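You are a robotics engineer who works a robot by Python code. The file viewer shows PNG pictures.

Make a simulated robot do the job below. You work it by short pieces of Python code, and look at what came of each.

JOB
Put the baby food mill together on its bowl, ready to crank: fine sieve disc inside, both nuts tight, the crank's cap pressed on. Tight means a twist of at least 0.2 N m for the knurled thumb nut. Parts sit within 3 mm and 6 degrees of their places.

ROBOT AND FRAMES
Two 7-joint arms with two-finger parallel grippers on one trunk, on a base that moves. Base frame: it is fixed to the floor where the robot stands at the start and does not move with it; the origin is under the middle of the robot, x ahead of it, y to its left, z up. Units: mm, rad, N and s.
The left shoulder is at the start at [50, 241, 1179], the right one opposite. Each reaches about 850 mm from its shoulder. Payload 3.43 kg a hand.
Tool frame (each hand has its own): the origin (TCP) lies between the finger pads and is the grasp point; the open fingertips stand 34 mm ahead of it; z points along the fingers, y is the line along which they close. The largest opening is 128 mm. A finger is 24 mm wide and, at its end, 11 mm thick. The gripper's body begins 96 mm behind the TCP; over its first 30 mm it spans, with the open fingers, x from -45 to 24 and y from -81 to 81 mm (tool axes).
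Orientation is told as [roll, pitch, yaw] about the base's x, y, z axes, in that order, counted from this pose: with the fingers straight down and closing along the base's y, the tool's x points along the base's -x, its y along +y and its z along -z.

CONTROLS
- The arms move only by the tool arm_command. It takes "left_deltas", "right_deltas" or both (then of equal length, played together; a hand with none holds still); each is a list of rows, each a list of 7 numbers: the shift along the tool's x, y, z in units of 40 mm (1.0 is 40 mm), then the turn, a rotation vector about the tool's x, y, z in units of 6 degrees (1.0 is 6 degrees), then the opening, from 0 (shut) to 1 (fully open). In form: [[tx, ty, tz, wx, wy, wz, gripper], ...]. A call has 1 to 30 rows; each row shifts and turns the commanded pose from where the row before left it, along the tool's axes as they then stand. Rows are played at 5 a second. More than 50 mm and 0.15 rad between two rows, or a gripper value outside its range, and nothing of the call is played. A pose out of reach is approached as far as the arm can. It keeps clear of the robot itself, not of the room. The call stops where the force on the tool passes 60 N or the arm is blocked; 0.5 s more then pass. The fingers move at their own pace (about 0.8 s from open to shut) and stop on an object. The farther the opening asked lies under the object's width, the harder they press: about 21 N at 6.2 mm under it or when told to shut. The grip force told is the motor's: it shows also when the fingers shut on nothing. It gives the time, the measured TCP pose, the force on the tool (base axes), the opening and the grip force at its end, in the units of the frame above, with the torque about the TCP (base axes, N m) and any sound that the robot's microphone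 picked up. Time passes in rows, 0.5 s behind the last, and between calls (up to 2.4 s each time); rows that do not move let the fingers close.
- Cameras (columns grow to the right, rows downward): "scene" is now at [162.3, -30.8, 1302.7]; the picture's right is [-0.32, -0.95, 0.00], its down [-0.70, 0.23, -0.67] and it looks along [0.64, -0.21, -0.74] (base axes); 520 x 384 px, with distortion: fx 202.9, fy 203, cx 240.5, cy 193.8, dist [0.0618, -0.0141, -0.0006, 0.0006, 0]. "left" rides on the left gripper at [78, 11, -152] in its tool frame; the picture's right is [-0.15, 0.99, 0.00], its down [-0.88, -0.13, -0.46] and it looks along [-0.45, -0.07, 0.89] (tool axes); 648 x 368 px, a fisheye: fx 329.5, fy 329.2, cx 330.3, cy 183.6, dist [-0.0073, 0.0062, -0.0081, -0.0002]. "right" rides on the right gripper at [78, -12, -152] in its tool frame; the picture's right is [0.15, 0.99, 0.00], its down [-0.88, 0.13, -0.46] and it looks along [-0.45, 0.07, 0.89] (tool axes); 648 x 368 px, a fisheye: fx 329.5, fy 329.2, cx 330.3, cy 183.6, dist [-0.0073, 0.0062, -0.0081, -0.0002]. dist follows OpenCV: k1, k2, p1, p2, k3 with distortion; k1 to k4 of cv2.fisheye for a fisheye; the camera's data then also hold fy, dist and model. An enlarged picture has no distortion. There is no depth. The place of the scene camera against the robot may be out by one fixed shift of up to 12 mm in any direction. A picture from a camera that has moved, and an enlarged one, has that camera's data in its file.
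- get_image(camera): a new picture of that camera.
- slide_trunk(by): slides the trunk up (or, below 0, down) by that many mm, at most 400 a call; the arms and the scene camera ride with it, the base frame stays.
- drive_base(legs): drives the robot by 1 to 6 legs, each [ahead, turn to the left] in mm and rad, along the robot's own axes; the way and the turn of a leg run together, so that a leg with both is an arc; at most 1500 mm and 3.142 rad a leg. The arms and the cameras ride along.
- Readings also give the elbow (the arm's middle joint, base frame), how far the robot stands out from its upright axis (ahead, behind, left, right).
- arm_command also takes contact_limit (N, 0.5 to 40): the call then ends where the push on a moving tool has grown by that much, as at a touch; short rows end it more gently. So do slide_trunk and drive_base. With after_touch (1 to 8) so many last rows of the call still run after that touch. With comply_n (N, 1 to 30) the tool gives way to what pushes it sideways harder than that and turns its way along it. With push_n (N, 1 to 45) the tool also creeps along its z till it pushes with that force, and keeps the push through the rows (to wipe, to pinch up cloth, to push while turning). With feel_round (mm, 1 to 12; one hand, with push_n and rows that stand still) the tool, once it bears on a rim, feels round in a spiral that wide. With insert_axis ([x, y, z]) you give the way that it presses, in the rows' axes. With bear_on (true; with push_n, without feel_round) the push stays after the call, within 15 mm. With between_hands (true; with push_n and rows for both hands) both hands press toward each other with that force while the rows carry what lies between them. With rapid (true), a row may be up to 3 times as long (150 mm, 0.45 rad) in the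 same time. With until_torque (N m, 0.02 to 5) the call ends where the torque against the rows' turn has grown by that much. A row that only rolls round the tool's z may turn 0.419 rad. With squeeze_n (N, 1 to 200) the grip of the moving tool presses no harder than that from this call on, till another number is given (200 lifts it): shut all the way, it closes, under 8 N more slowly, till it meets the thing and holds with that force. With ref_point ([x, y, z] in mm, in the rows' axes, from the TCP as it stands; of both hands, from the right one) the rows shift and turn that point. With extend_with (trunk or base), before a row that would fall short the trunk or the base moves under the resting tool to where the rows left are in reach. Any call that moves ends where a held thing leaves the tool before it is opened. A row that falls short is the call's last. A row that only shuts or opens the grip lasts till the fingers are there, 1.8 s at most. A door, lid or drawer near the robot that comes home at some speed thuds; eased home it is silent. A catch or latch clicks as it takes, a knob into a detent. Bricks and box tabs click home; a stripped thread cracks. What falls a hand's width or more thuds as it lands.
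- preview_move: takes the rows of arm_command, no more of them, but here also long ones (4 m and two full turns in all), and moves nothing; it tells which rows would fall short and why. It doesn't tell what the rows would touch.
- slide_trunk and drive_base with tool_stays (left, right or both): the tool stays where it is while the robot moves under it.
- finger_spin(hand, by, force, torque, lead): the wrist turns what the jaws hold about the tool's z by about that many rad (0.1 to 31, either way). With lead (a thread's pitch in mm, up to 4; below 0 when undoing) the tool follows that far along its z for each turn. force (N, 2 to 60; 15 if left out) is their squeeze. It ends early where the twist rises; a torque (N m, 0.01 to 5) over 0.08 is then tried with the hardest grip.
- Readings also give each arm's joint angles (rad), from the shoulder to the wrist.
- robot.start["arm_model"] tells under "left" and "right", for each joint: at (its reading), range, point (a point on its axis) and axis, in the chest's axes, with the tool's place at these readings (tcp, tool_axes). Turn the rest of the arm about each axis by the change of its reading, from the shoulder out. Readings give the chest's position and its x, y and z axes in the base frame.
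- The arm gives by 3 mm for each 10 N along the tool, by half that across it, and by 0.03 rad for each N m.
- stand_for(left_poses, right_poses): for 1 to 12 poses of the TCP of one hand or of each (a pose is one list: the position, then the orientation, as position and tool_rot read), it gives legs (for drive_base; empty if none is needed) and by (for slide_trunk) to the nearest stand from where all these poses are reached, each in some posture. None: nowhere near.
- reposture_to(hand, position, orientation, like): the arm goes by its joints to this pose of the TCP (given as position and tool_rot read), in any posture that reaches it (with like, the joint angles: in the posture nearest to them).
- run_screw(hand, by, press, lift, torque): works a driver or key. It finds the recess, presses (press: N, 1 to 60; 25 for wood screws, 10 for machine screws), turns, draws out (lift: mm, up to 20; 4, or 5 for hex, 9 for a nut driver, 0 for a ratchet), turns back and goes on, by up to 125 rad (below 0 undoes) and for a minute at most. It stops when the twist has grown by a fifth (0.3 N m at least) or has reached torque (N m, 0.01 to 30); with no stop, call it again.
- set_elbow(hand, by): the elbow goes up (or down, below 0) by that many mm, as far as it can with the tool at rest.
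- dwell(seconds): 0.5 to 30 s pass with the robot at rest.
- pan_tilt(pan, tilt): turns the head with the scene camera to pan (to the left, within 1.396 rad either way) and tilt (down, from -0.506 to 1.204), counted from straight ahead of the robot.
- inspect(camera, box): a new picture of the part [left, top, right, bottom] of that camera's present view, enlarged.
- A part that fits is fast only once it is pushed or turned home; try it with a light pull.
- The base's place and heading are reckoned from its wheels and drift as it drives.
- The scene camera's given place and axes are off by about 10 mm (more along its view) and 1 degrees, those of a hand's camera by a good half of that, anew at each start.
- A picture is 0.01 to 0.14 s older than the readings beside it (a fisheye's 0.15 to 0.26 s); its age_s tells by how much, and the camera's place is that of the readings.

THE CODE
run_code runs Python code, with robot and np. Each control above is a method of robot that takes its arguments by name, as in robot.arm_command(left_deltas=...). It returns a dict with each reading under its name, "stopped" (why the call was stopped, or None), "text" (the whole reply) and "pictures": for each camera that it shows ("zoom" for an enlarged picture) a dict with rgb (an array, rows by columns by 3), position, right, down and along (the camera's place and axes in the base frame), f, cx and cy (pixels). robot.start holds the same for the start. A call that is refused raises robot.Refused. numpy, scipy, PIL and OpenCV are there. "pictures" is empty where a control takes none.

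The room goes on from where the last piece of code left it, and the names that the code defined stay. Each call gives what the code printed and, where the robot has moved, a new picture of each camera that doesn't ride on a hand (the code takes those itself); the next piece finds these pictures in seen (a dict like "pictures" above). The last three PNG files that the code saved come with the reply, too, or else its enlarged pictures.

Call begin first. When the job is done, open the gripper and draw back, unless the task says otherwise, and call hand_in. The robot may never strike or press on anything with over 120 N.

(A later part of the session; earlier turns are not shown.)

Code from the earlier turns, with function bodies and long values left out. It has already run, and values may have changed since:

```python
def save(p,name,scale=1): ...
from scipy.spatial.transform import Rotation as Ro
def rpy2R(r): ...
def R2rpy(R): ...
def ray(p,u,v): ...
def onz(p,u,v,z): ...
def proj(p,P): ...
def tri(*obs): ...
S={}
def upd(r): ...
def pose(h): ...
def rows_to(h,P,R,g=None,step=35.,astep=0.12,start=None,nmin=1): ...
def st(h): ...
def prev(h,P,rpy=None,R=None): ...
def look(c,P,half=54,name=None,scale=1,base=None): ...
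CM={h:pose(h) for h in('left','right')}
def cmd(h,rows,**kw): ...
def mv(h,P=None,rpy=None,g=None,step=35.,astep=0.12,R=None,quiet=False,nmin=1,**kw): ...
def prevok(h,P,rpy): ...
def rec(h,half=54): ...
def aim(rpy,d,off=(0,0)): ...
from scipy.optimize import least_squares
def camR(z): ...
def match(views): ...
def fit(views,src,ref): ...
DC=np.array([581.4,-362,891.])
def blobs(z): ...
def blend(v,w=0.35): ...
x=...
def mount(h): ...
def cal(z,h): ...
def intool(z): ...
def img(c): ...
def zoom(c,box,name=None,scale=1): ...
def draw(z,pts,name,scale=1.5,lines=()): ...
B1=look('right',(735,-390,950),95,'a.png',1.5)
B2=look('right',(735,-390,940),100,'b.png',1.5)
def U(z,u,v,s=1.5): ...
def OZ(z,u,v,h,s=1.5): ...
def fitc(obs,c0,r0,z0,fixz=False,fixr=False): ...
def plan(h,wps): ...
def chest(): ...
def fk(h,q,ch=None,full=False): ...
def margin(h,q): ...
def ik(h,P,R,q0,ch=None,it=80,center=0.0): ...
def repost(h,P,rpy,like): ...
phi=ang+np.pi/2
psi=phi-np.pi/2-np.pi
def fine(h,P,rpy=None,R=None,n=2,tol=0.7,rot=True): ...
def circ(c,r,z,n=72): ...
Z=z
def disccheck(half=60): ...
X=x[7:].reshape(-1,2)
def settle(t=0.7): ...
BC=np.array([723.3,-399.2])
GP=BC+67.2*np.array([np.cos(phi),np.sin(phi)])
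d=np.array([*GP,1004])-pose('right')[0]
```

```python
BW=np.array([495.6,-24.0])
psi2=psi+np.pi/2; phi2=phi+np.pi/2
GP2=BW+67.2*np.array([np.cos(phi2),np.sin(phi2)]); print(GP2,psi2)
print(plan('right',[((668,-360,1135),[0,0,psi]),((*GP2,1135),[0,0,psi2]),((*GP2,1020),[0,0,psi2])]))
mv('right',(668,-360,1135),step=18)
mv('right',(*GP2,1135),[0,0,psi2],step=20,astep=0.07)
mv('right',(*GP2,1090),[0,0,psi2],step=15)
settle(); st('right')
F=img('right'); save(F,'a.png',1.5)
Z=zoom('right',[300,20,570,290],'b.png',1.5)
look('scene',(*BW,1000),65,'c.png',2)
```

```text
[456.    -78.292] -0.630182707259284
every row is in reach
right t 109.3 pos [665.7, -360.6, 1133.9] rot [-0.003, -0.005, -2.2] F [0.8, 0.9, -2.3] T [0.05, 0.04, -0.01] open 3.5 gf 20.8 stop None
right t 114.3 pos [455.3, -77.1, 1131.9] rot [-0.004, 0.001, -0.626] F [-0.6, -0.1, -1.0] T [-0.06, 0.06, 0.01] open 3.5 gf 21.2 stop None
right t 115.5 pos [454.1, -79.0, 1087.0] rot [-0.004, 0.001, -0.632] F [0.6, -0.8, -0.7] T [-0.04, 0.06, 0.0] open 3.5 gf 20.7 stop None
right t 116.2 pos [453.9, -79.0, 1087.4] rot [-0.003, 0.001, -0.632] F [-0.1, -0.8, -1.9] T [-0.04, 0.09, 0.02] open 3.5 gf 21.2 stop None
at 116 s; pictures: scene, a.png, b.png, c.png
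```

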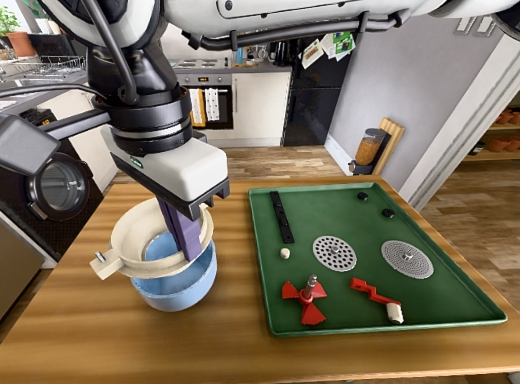

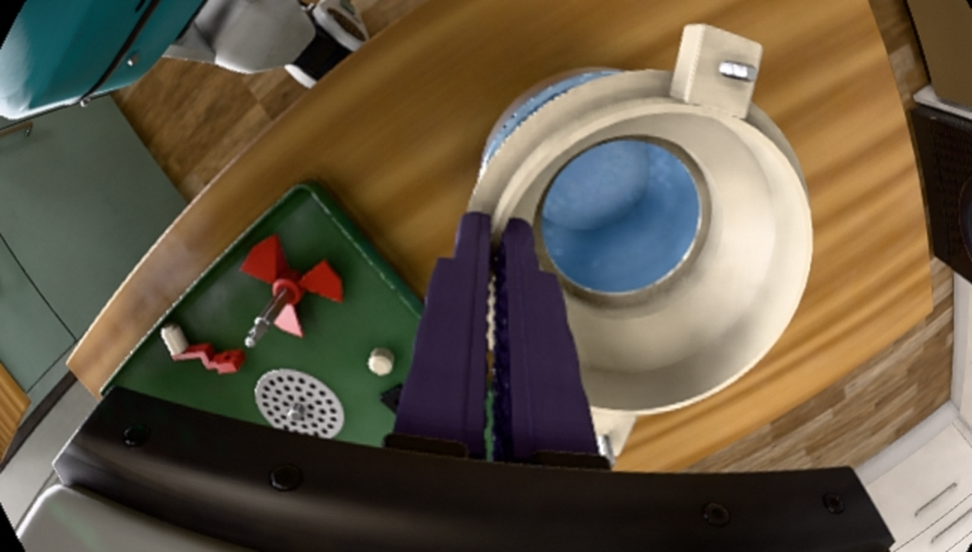

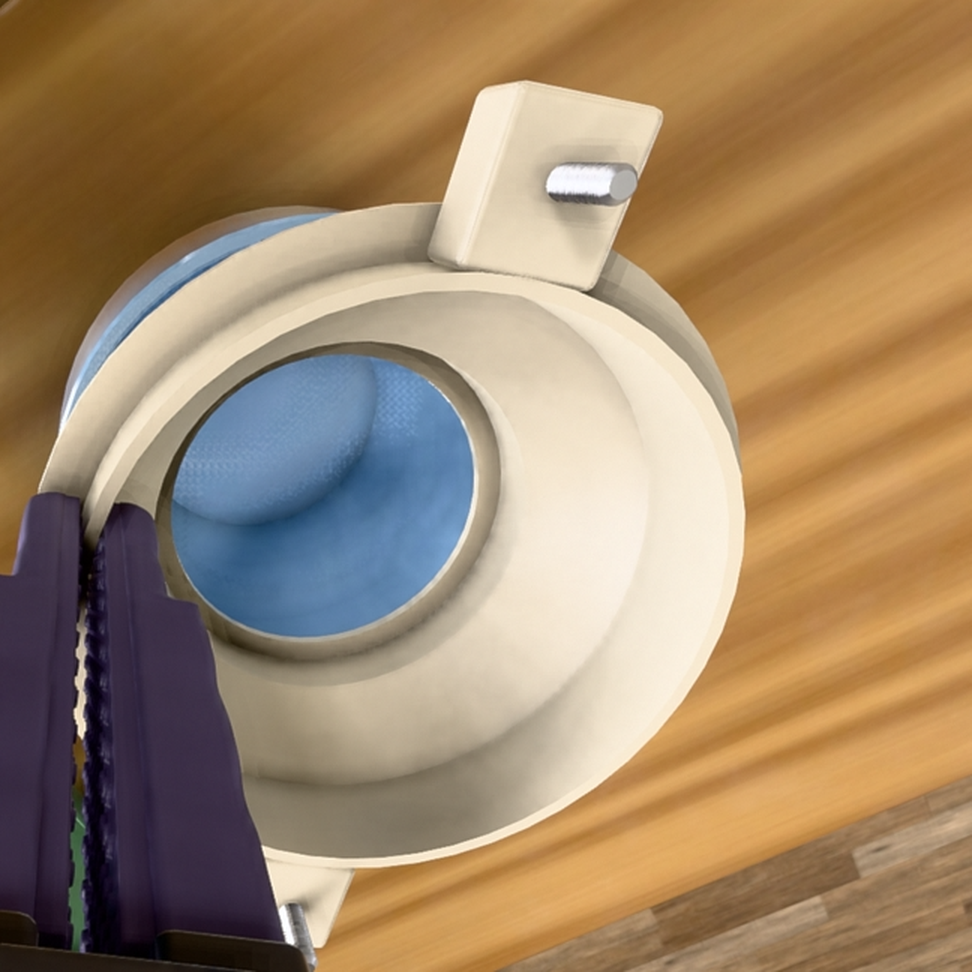

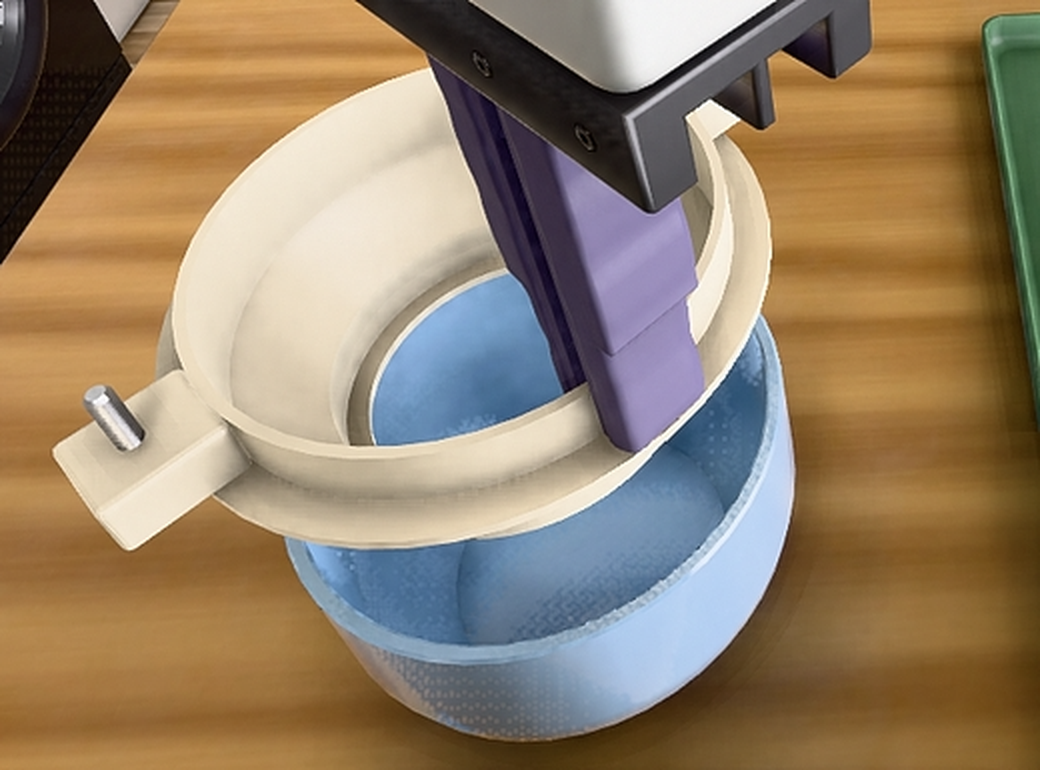

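```python
def fitobj(z,circs,c0,s=1.5):
    def res(x):
        n=Ro.from_rotvec([x[3],x[4],0]).apply([0,0,1]); out=[]
        for r,dz,pts in circs:
            c=x[:3]+n*dz
            for u,v in pts:
                o,d=ray(*U(z,u,v,s)); p=o+d*((c-o)@n)/(d@n); out.append(np.linalg.norm(p-c)-r)
        return out
    s_=least_squares(res,[*c0,0,0]); return s_.x,s_.fun.round(1)
print(fitobj(Z,[(66.1,0,[(480,291),(350,313),(200,392),(640,345),(728,550),(600,770),(370,857)]),(69,0,[(745,530),(600,783),(370,868),(680,355)]),(79.9,-19.5,[(420,203),(250,244),(100,370),(50,470),(690,330)]),(41.9,-66.8,[(340,354),(172,520),(300,637),(474,480),(220,405),(430,583)])],(*BW,1065)))
print(fitc([(Z,[(205,525-10),(250,525),(340,480),(377,400),(185,508)])],BW,46.8,892.5,fixr=True,fixz=True))
print([np.linalg.norm(OZ(Z,u,v,979.3)[:2]-BW).round(1) for u,v in [(200,271),(140,313),(260,240)]])
print(OZ(Z,623,185,1065+18))
```

```text
(array([ 494.64 ,  -24.228, 1067.331,   -0.012,    0.017]), array([ 0.2, -0.5,  0.6,  0.1, -0.1,  0.1, -0.2,  0.1,  0.3,  0.5,  0.2, -0.4,  0.4,  0.1, -0.8, -0.8,  0.2,  0. , -0.5, -0.1,  0.2, -0. ]))
(array([493.497, -25.664,  46.8  , 892.5  ]), np.float64(0.65))
[np.float64(71.5), np.float64(73.0), np.float64(72.3)]
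[ 427.631   27.572 1083.   ]
at 116 s; pictures: none, as the robot has not moved
```

```python
def rotabout(h,rv,pt,shift=(0,0,0),**kw):
    P,R=CM[h]; dR=Ro.from_rotvec(rv).as_matrix(); pm=pose(h)[0]
    Pn=P+(dR@(pm-pt)+pt-pm)+np.array(shift)
    return mv(h,Pn,R=dR@R,**kw)
def rel(h,d,**kw): return mv(h,CM[h][0]+np.array(d,float),**kw)
rotabout('right',[0.009,-0.012,0],np.array([494.6,-24.2,1045]),shift=(0,-0.5,-45),step=12)
settle(); st('right')
r=rel('right',(0,0,-26),step=2,contact_limit=3)
settle(); st('right')
look('scene',(*BW,980),65,'c.png',2)
save(img('right'),'a.png',1.5)
```

```text
right t 117.3 pos [454.0, -79.2, 1042.3] rot [0.011, -0.006, -0.632] F [0.3, 0.6, -0.6] T [-0.1, 0.06, -0.01] open 3.5 gf 21.1 stop None
right t 118.0 pos [454.0, -79.3, 1042.6] rot [0.011, -0.006, -0.632] F [-0.3, 0.6, -2.0] T [-0.08, 0.04, 0.01] open 3.5 gf 20.9 stop None
(resync)
right t 121.0 pos [453.8, -79.5, 1021.5] rot [0.018, -0.009, -0.633] F [-1.9, -1.1, 0.1] T [0.0, -0.01, -0.03] open 3.5 gf 21.1 stop stopped in row 13 (right hand): the force on the tool changed by as much as was asked; the commanded pose now lies on the row's line, as far along as the tool got
ERR 3.9 t: 121.0
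 ... head pan, tilt: [-0.201, 0.702]
stopped in row 13 (right hand): the force on the tool changed by as much as was asked; the commanded pose now lies on the row's line, as far along as the tool got
right t 121.7 pos [453.8, -79.4, 1021.6] rot [0.017, -0.01, -0.629] F [-0.9, -0.8, -0.5] T [0.01, 0.02, -0.01] open 3.5 gf 21.0 stop None
at 122 s; pictures: scene, c.png, a.png
```

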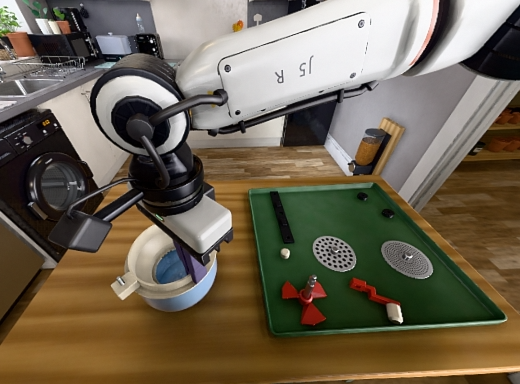

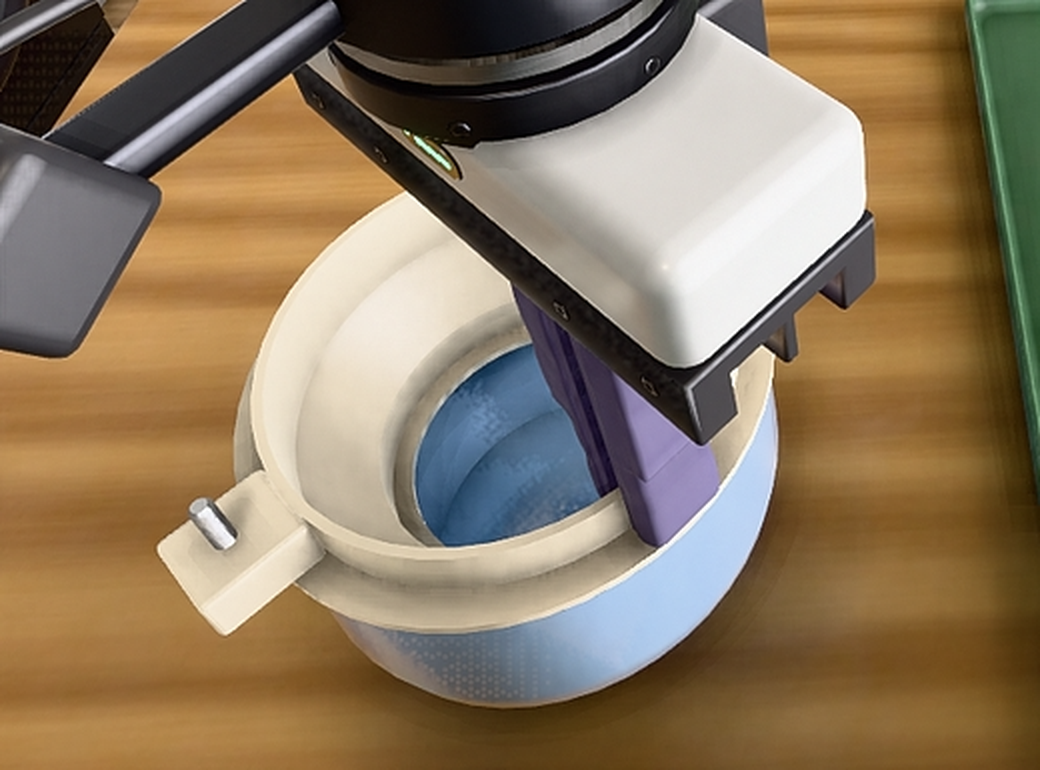

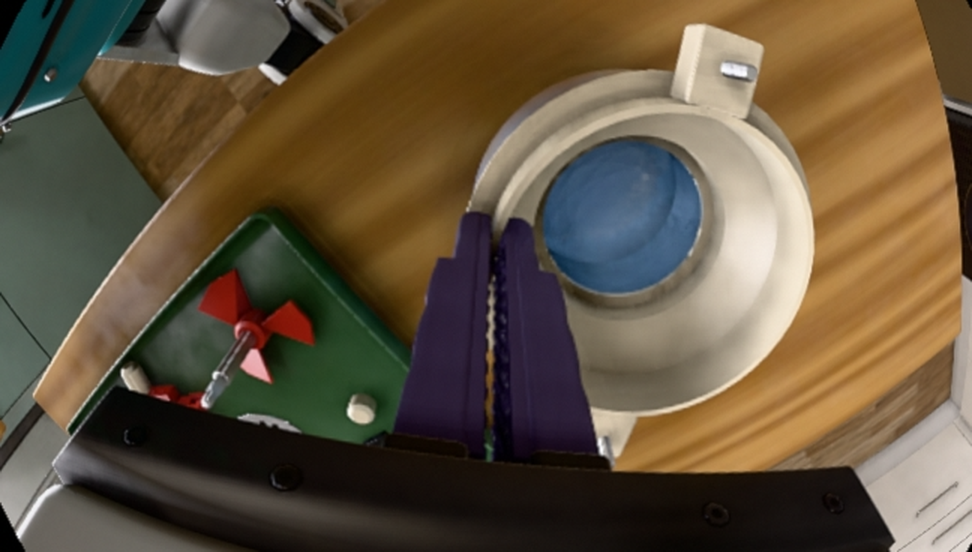

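```python
mv('right',g=0.15,nmin=4)
rel('right',(0,0,60),step=15)
mv('right',(515,-35,1130),[0,0,-0.63],g=1)
settle(); st('right')
A1=look('right',(*BW,1000),125,'a.png',1.5)
mv('right',(440,-110,1110),[0,0,0.4])
settle(); st('right')
A2=look('right',(*BW,1000),135,'b.png',1.5)
```

```text
right t 122.9 pos [454.1, -79.4, 1021.6] rot [0.013, -0.003, -0.63] F [-0.1, 0.3, -0.4] T [-0.02, -0.04, -0.04] open 19.6 gf 0.1 stop None
right t 124.1 pos [455.5, -78.0, 1081.6] rot [0.014, -0.001, -0.632] F [-0.4, -0.3, 0.1] T [0.01, 0.03, 0.03] open 19.6 gf 0.1 stop None
right t 125.5 pos [516.8, -32.4, 1131.2] rot [-0.006, 0.002, -0.628] F [-0.7, 0.5, -0.1] T [0.0, -0.02, 0.04] open 128.0 gf 0.0 stop None
right t 126.2 pos [516.7, -32.5, 1131.4] rot [-0.007, -0.001, -0.629] F [-0.1, -0.6, -0.8] T [0.03, -0.01, -0.04] open 128.0 gf 0.1 stop None
right t 128.5 pos [440.9, -107.7, 1109.8] rot [-0.006, 0.004, 0.409] F [0.0, 0.4, -1.2] T [-0.02, 0.02, 0.01] open 128.0 gf 0.1 stop None
right t 129.2 pos [440.8, -108.2, 1109.7] rot [-0.004, 0.003, 0.403] F [-0.6, -0.7, -0.2] T [0.0, -0.03, 0.0] open 128.0 gf 0.0 stop None
at 129 s; pictures: scene, a.png, b.png
```

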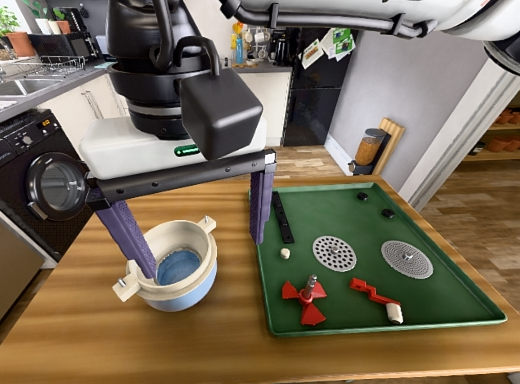

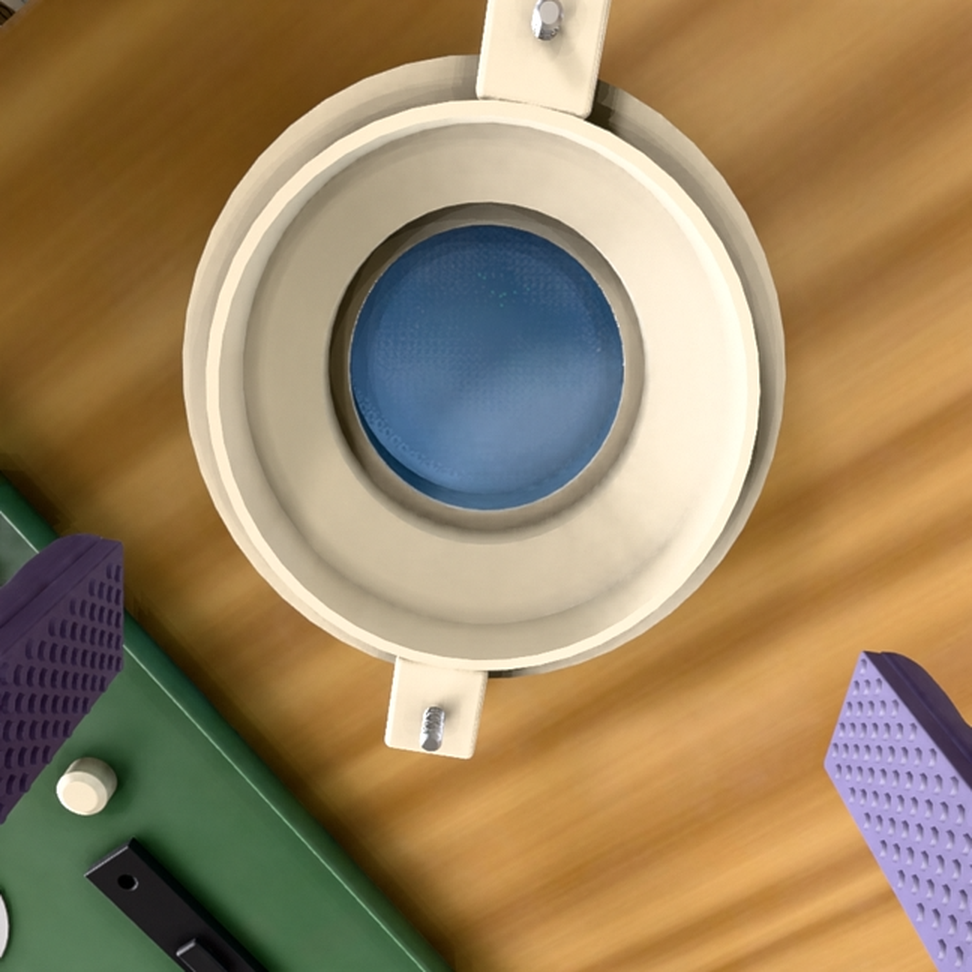

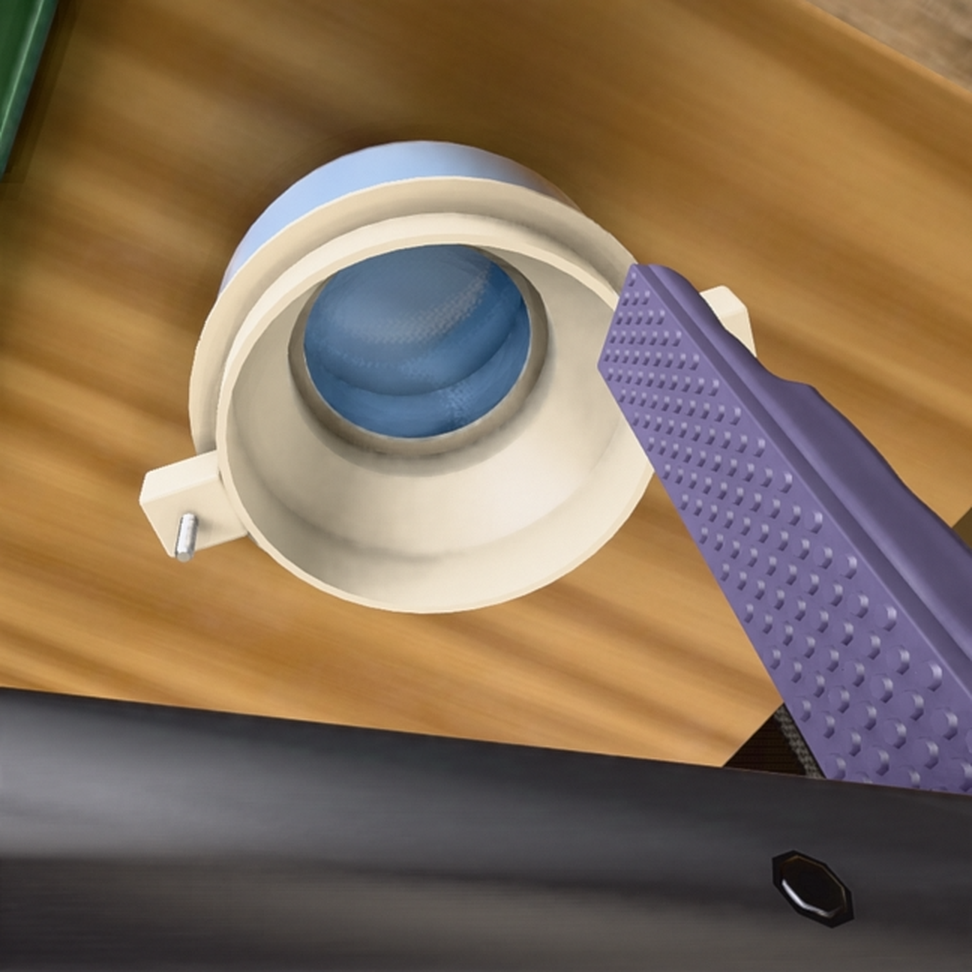

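```python
print(fitobj(A1,[(66.1,0,[(490,122),(218,380),(748,400),(470,659)]),(69,0,[(207,380),(760,400),(440,102),(500,670)]),(79.9,-19.5,[(183,360),(785,360),(400,68),(680,135),(230,535),(720,560)]),(41.9,-66.8,[(488,225),(350,370),(624,365),(485,509)])],(*BW,1001)))
print(fitobj(A2,[(66.1,0,[(440,244),(226,420),(340,268)]),(69,0,[(440,613),(216,430),(600,545),(300,575)]),(79.9,-19.5,[(440,177),(189,400),(250,255),(600,228)]),(41.9,-66.8,[(304,345),(530,320),(415,437)])],(*BW,1001)))
print(tri(U(A1,431,744),U(A2,184,553)), OZ(A1,548,13,1019.5))
mv('right',(520,-330,1120),[0,0,-0.3],g=0.5)
mv('right',(580,-505,1020),[0,0,-0.3])
settle(); st('right')
D1=look('right',(585,-510,892),65,'a.png',1.5)
look('scene',(590,-510,892),30,'c.png',2)
```

```text
(array([495.386, -25.277, 997.489,   0.006,   0.009]), array([-0.6,  0.1,  0.3, -0.5, -0.1,  0.4,  0.9, -0. ,  0. ,  0.1, -0.3, -0.7,  0.6, -0.1, -0. , -0.1,  0.3, -0.2]))
(array([496.207, -23.858, 997.196,   0.01 ,   0.011]), array([ 0.3, -0.2,  0.4,  1. , -0.1, -0.2, -0.4, -0.3, -0.2, -0.1, -0.4,  0.5,  0.2, -0.7]))
(array([ 561.779,  -75.472, 1016.033]), [0.2, 0.2]) [ 427.75   25.31 1019.5 ]
right t 131.0 pos [522.4, -330.5, 1123.9] rot [0.004, 0.002, -0.299] F [1.2, 0.4, -0.7] T [0.01, -0.01, -0.03] open 63.6 gf 0.1 stop None
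right t 132.9 pos [579.7, -503.5, 1020.9] rot [-0.001, 0.004, -0.299] F [0.5, -0.7, 0.9] T [-0.04, 0.02, 0.01] open 63.6 gf 0.0 stop None
right t 133.6 pos [579.8, -503.6, 1020.8] rot [-0.003, 0.002, -0.3] F [0.4, 0.2, -0.3] T [0.02, 0.01, -0.04] open 63.6 gf 0.2 stop None
at 134 s; pictures: scene, a.png, c.png
```

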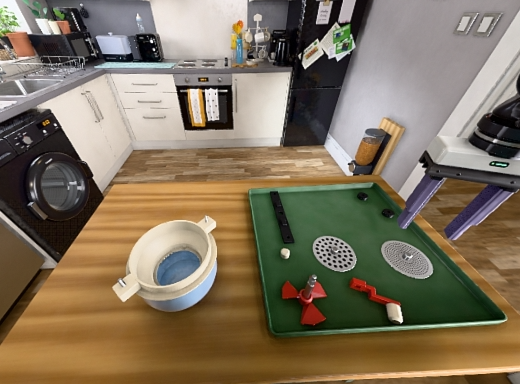

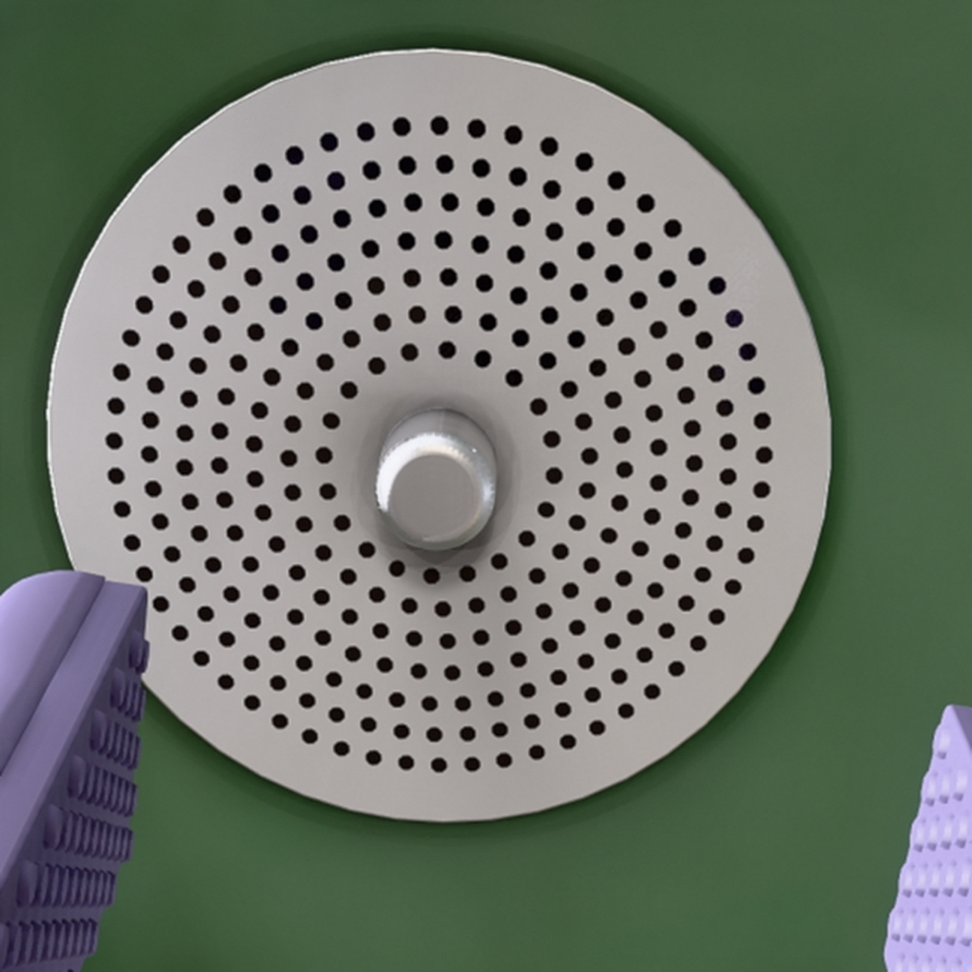

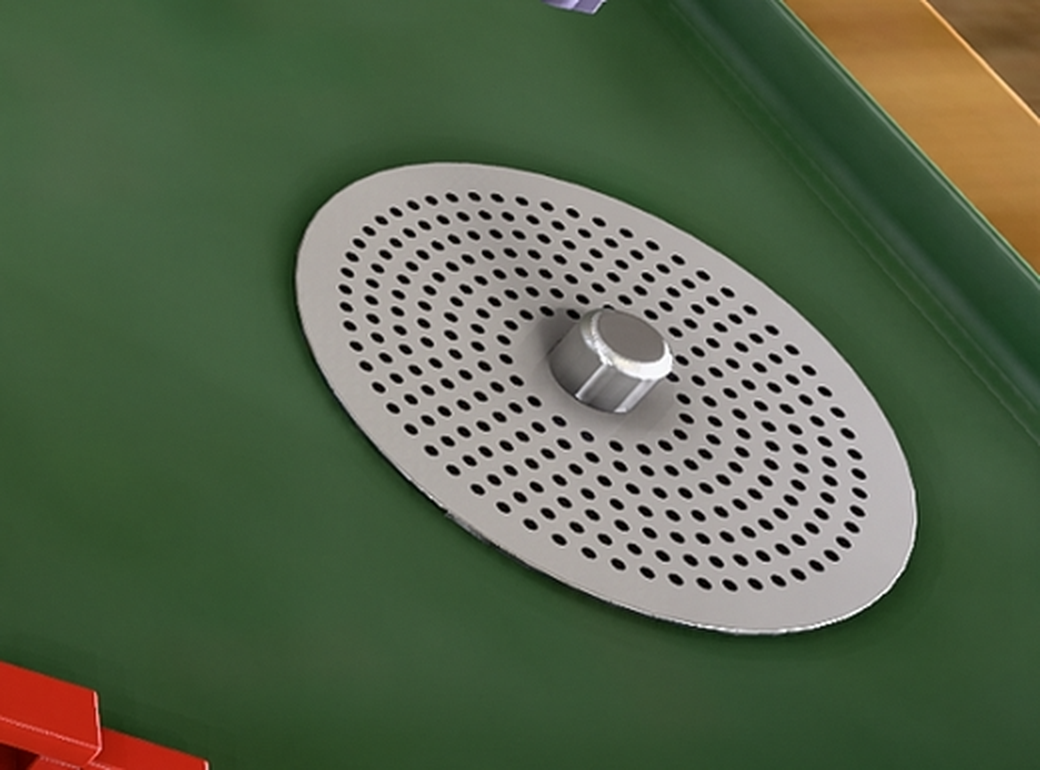

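```python
o1=(D1,[(430,48),(47,420),(831,440),(450,822),(160,150),(730,180),(720,715)])
c=fitc([o1],(585,-510),47,891,fixz=True); print(c)
FD=c[0][:2]
mv('right',(*FD,965),[0,0,-0.63],g=0.28)
settle(); st('right')
D2=look('right',(*FD,892),85,'a.png',1.5)
```

```text
(array([ 578.293, -515.491,   47.217,  891.   ]), np.float64(0.39))
right t 134.5 pos [579.2, -515.5, 965.3] rot [-0.009, 0.004, -0.628] F [0.9, 0.1, -0.9] T [-0.03, -0.01, 0.02] open 35.7 gf 0.0 stop None
right t 135.2 pos [578.2, -515.6, 966.0] rot [-0.007, 0.003, -0.625] F [0.2, -0.9, 0.1] T [-0.01, 0.01, 0.03] open 35.7 gf 0.0 stop None
at 135 s; pictures: scene, a.png
```

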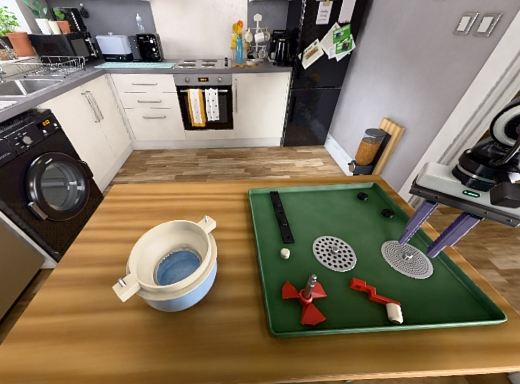

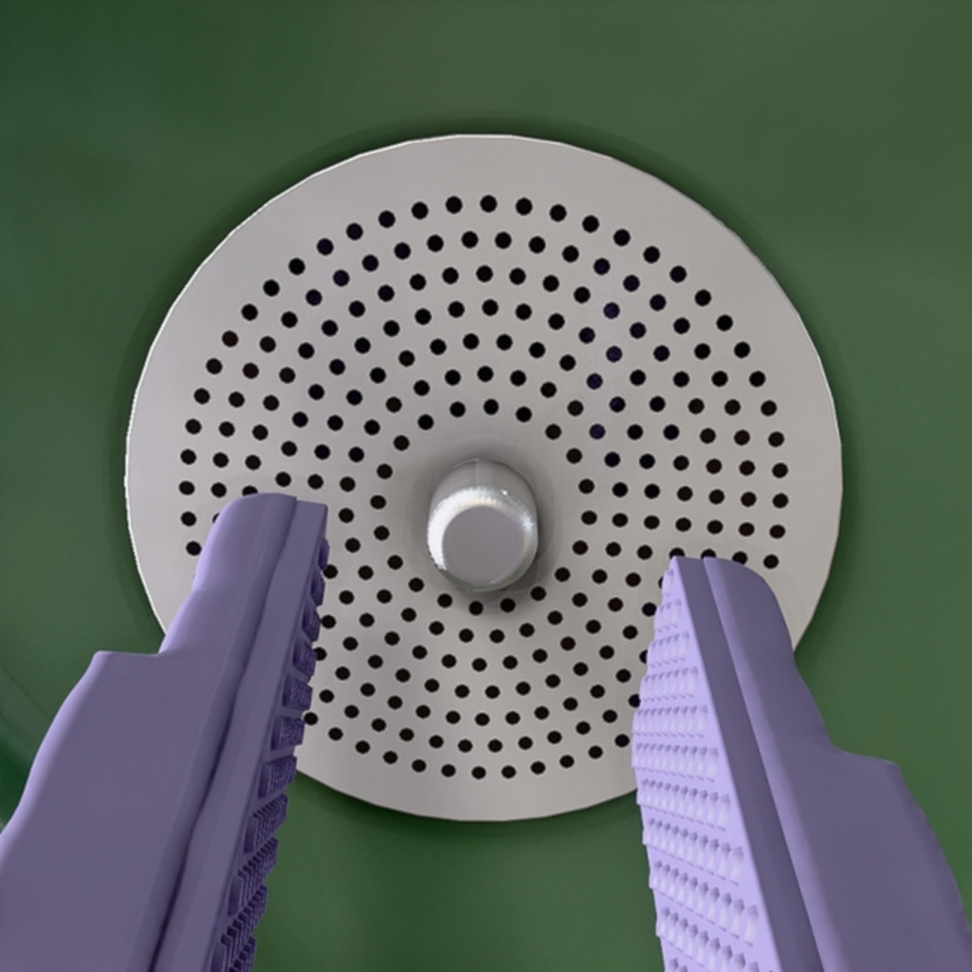

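```python
o2=(D2,[(490,134),(126,470),(842,480),(490,821),(240,218),(740,235),(350,795)])
c=fitc([o2],FD,47,891,fixz=True); print(c); print(fitc([o1,o2],FD,47,891))
pegtop=OZ(D2,482,541,905); print(pegtop, [OZ(D2,482,541,z)[:2]-c[0][:2] for z in (901,903,907)], np.linalg.norm(OZ(D2,428,535,903)-OZ(D2,538,535,903)))
FD=c[0][:2]
fine('right',(*FD,935),[0,0,-0.63],n=2)
r=rel('right',(0,0,-14),step=1.5,contact_limit=3)
settle(); st('right')
```

```text
(array([ 578.289, -516.288,   47.026,  891.   ]), np.float64(0.34))
(array([ 576.966, -515.24 ,   46.197,  895.845]), np.float64(0.62))
[ 577.873 -516.06   905.   ] [array([ 0.857, -0.481]), array([ 0.22 , -0.127]), array([-1.052,  0.582])] 13.770162433196928
ERR 7.8 t: 136.6
 ... head pan, tilt: [-0.201, 0.702]
right t 136.6 pos [579.2, -515.4, 938.1] rot [0.009, -0.005, -0.625] F [0.5, 0.4, 12.6] T [0.13, -0.14, -0.02] open 35.9 gf 0.5 stop None
(resync)
right t 137.6 pos [580.0, -515.3, 937.4] rot [0.011, 0.0, -0.626] F [0.9, 2.0, 2.3] T [0.08, -0.04, 0.02] open 36.2 gf 0.9 stop stopped in row 3 (right hand): the force on the tool changed by as much as was asked; the commanded pose now lies on the row's line, as far along as the tool got
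ERR 21.0 t: 137.6
 ... head pan, tilt: [-0.201, 0.702]
stopped in row 3 (right hand): the force on the tool changed by as much as was asked; the commanded pose now lies on the row's line, as far along as the tool got
right t 138.3 pos [579.7, -516.5, 938.3] rot [0.001, -0.001, -0.624] F [0.3, -0.1, 3.6] T [0.06, -0.06, 0.01] open 36.0 gf 0.7 stop None
at 138 s; pictures: scene
```

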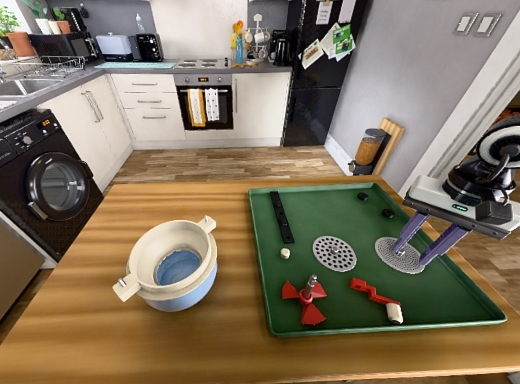

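```python
look('scene',(580,-510,900),35,'c.png',2)
D3=look('right',(*FD,895),95,'a.png',1.5)
```

```text
at 138 s; pictures: c.png, a.png
```

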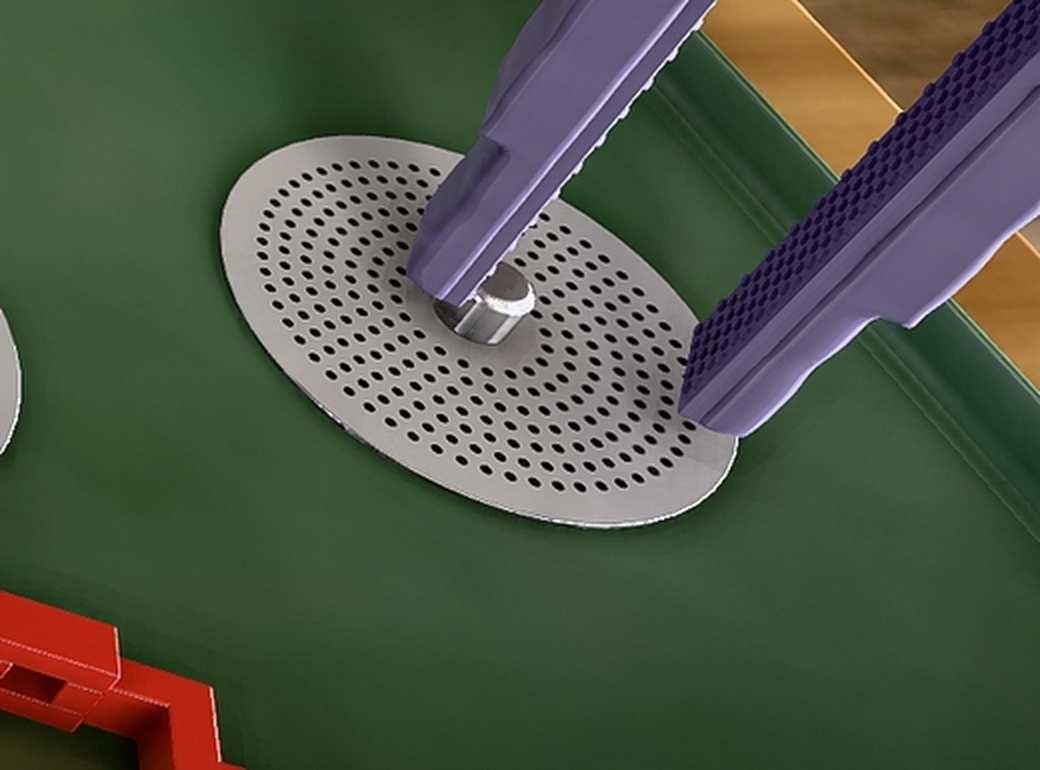

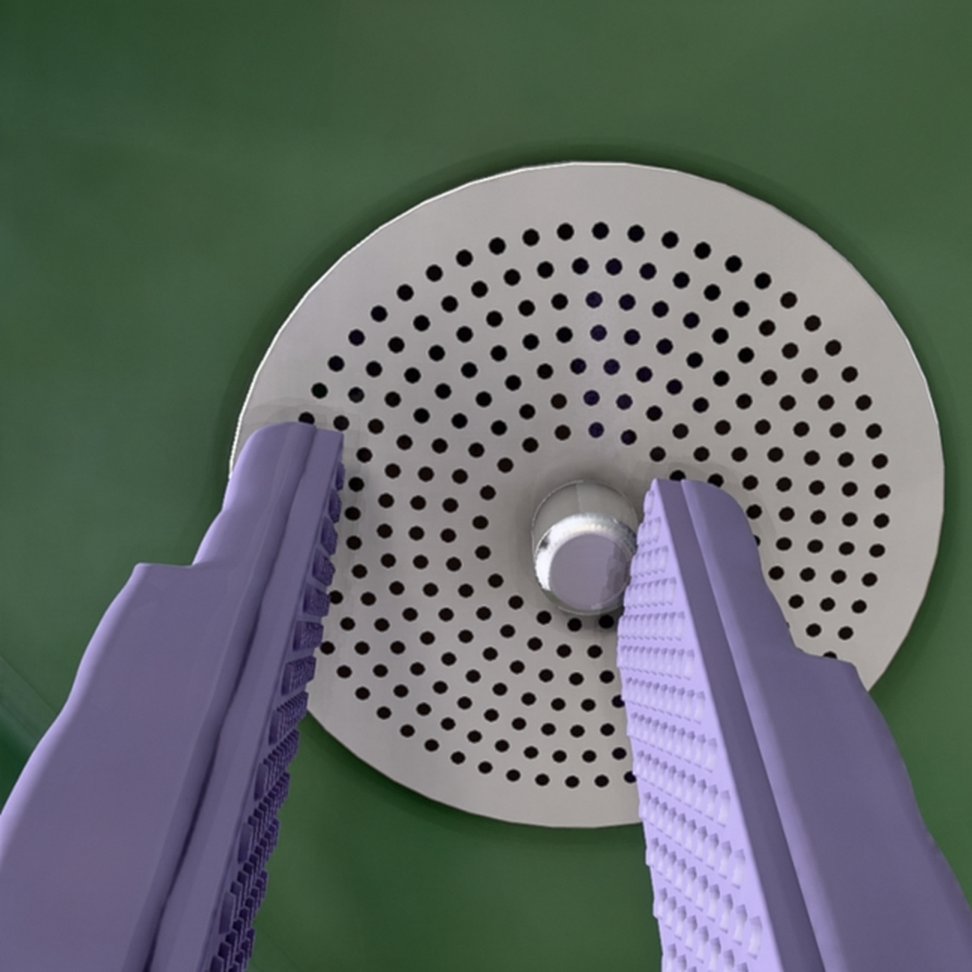

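```python
print(S['right_joint angles'],S['right_elbow'],S['chest position'])
r=rel('right',(0,0,20),step=3)
print(r['text'])
settle(); st('right')
D4=look('right',(*FD,895),95,'a.png',1.5)
```

```text
[1.749, 1.548, -1.768, 2.004, -1.578, 1.548, -1.785] [342.7, -698.6, 1176.2] [117.6, -192.9, 1178.8]
right t 140.1 pos [579.3, -515.8, 958.3] rot [-0.001, -0.001, -0.624] F [0.0, 0.3, 0.1] T [0.0, 0.0, -0.01] open 35.9 gf 0.1 stop None
t: 140.1
left_position: [331.2, 300.3, 1182.8]
left_tool_rot: [0.0, -0.002, 0.272]
left_wrist_force: [-0.3, 0.4, -0.5]
left_torque: [-0.01, 0.0, 0.0]
left_opening: 128.1
left_gripper_force: 0.0
left_joint angles: [2.822, 1.25, -2.25, 1.782, -1.115, 2.014, -2.642]
left_elbow: [67.9, 343.8, 1281.9]
right_position: [579.3, -515.8, 958.3]
right_tool_rot: [-0.001, -0.001, -0.624]
right_wrist_force: [0.0, 0.3, 0.1]
right_torque: [0.0, 0.0, -0.01]
right_opening: 35.9
right_gripper_force: 0.1
right_joint angles: [1.775, 1.543, -1.726, 1.998, -1.546, 1.614, -1.784]
right_elbow: [345.4, -701.8, 1181.1]
right joints allow a turn about the tool's z of: [4.712, -1.222]
trunk travel left (down, up): [-350.0, 51.0]
robot x, y, heading: [118.0, -186.9, 0.283]
stands out: [422.0, 280.0, 597.0, 610.0]
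chest position: [117.7, -193.1, 1178.8]
chest axes: [[0.9619, 0.2733, 0.0], [-0.2733, 0.9619, 0.0], [0.0, 0.0, 1.0]]
head pan, tilt: [-0.201, 0.702]
right t 140.8 pos [579.3, -515.7, 958.2] rot [-0.001, -0.001, -0.624] F [-0.3, 0.7, 0.4] T [0.03, 0.01, 0.01] open 35.9 gf 0.0 stop None
at 141 s; pictures: scene, a.png
```

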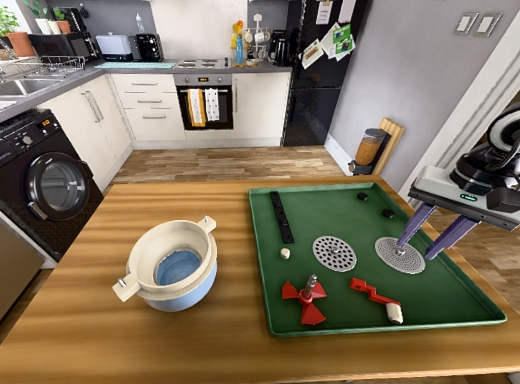

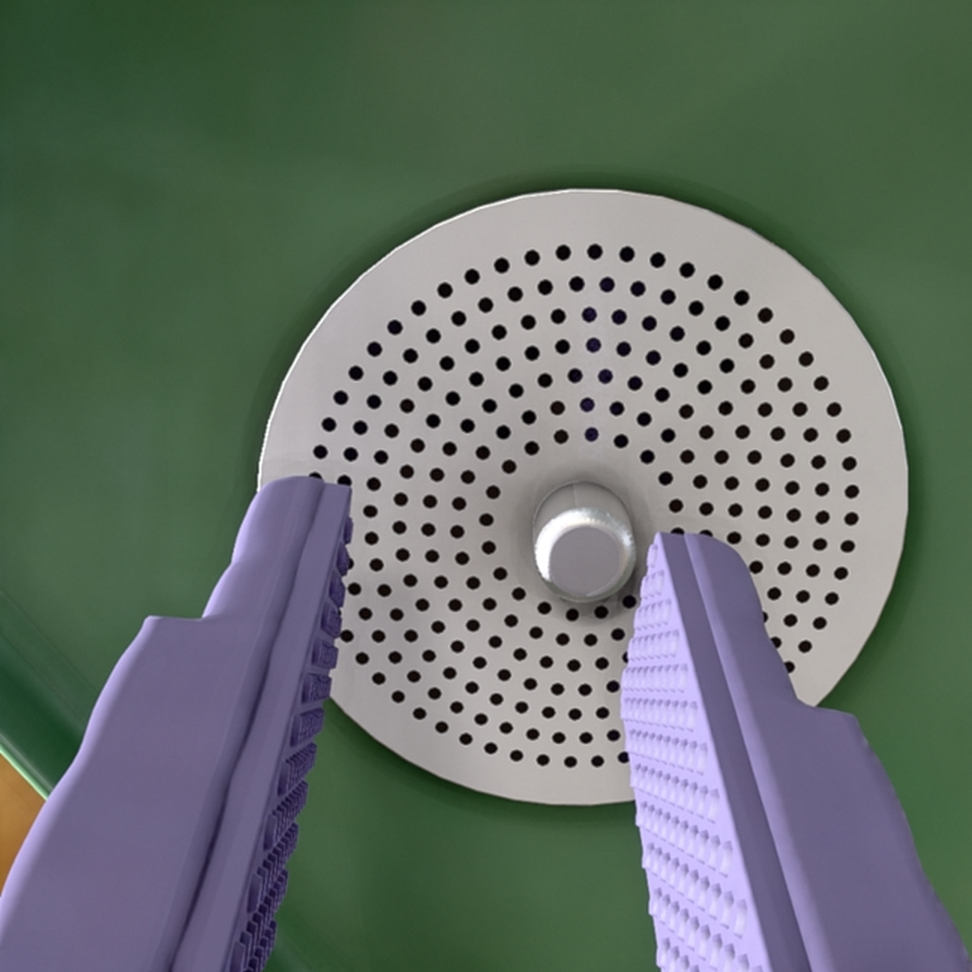

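```python
def fine(h,P,rpy=None,R=None,n=2,tol=0.6,rot=True,step=4,**kw):
    R=(rpy2R(rpy) if rpy is not None else pose(h)[1]) if R is None else R
    for i in range(n):
        pm,Rm=pose(h); e=np.array(P)-pm; dR=R@Rm.T
        a=np.linalg.norm(Ro.from_matrix(dR).as_rotvec())
        if np.linalg.norm(e)<tol and (a<0.006 or not rot): break
        r=mv(h,CM[h][0]+e,R=(dR@CM[h][1] if (rot and a>0.004) else CM[h][1]),quiet=True,nmin=2,step=step,astep=0.03,**kw)
        settle(0.5)
        if r['stopped']: break
    st(h)
o4=(D4,[(595,189),(258,470),(908,480),(575,805),(380,260),(800,258),(400,760)])
c=fitc([o4],FD,47,891,fixz=True); print(c); FD=c[0][:2]
fine('right',(*FD,950),[0,0,-0.63])
D5=look('right',(*FD,895),95); draw(D5,[(*FD,903.5)],'a.png',lines=[circ(FD,47,891)])
r=rel('right',(0,0,-29),step=2,contact_limit=3)
settle(); st('right')
D6=look('right',(*FD,895),95); draw(D6,[(*FD,903.5)],'b.png',lines=[circ(FD,47,891)])
```

```text
(array([ 587.907, -506.211,   47.014,  891.   ]), np.float64(0.35))
right t 143.6 pos [587.2, -505.9, 950.2] rot [-0.002, 0.001, -0.633] F [-0.3, 0.3, -0.7] T [0.0, 0.0, 0.0] open 35.9 gf 0.0 stop None
(resync)
right t 147.2 pos [586.9, -504.5, 924.3] rot [-0.002, 0.001, -0.633] F [-0.4, 0.1, 0.1] T [0.05, -0.01, -0.02] open 35.8 gf 0.1 stop stopped in row 15 (right hand): the force on the tool changed by as much as was asked; the commanded pose now lies on the row's line, as far along as the tool got
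ERR 3.6 t: 147.2
 ... head pan, tilt: [-0.201, 0.702]
stopped in row 15 (right hand): the force on the tool changed by as much as was asked; the commanded pose now lies on the row's line, as far along as the tool got
right t 147.9 pos [586.9, -504.5, 924.3] rot [-0.002, 0.001, -0.633] F [-0.8, 0.0, 0.0] T [0.01, 0.01, 0.0] open 35.9 gf 0.0 stop None
at 148 s; pictures: scene, a.png, b.png
```

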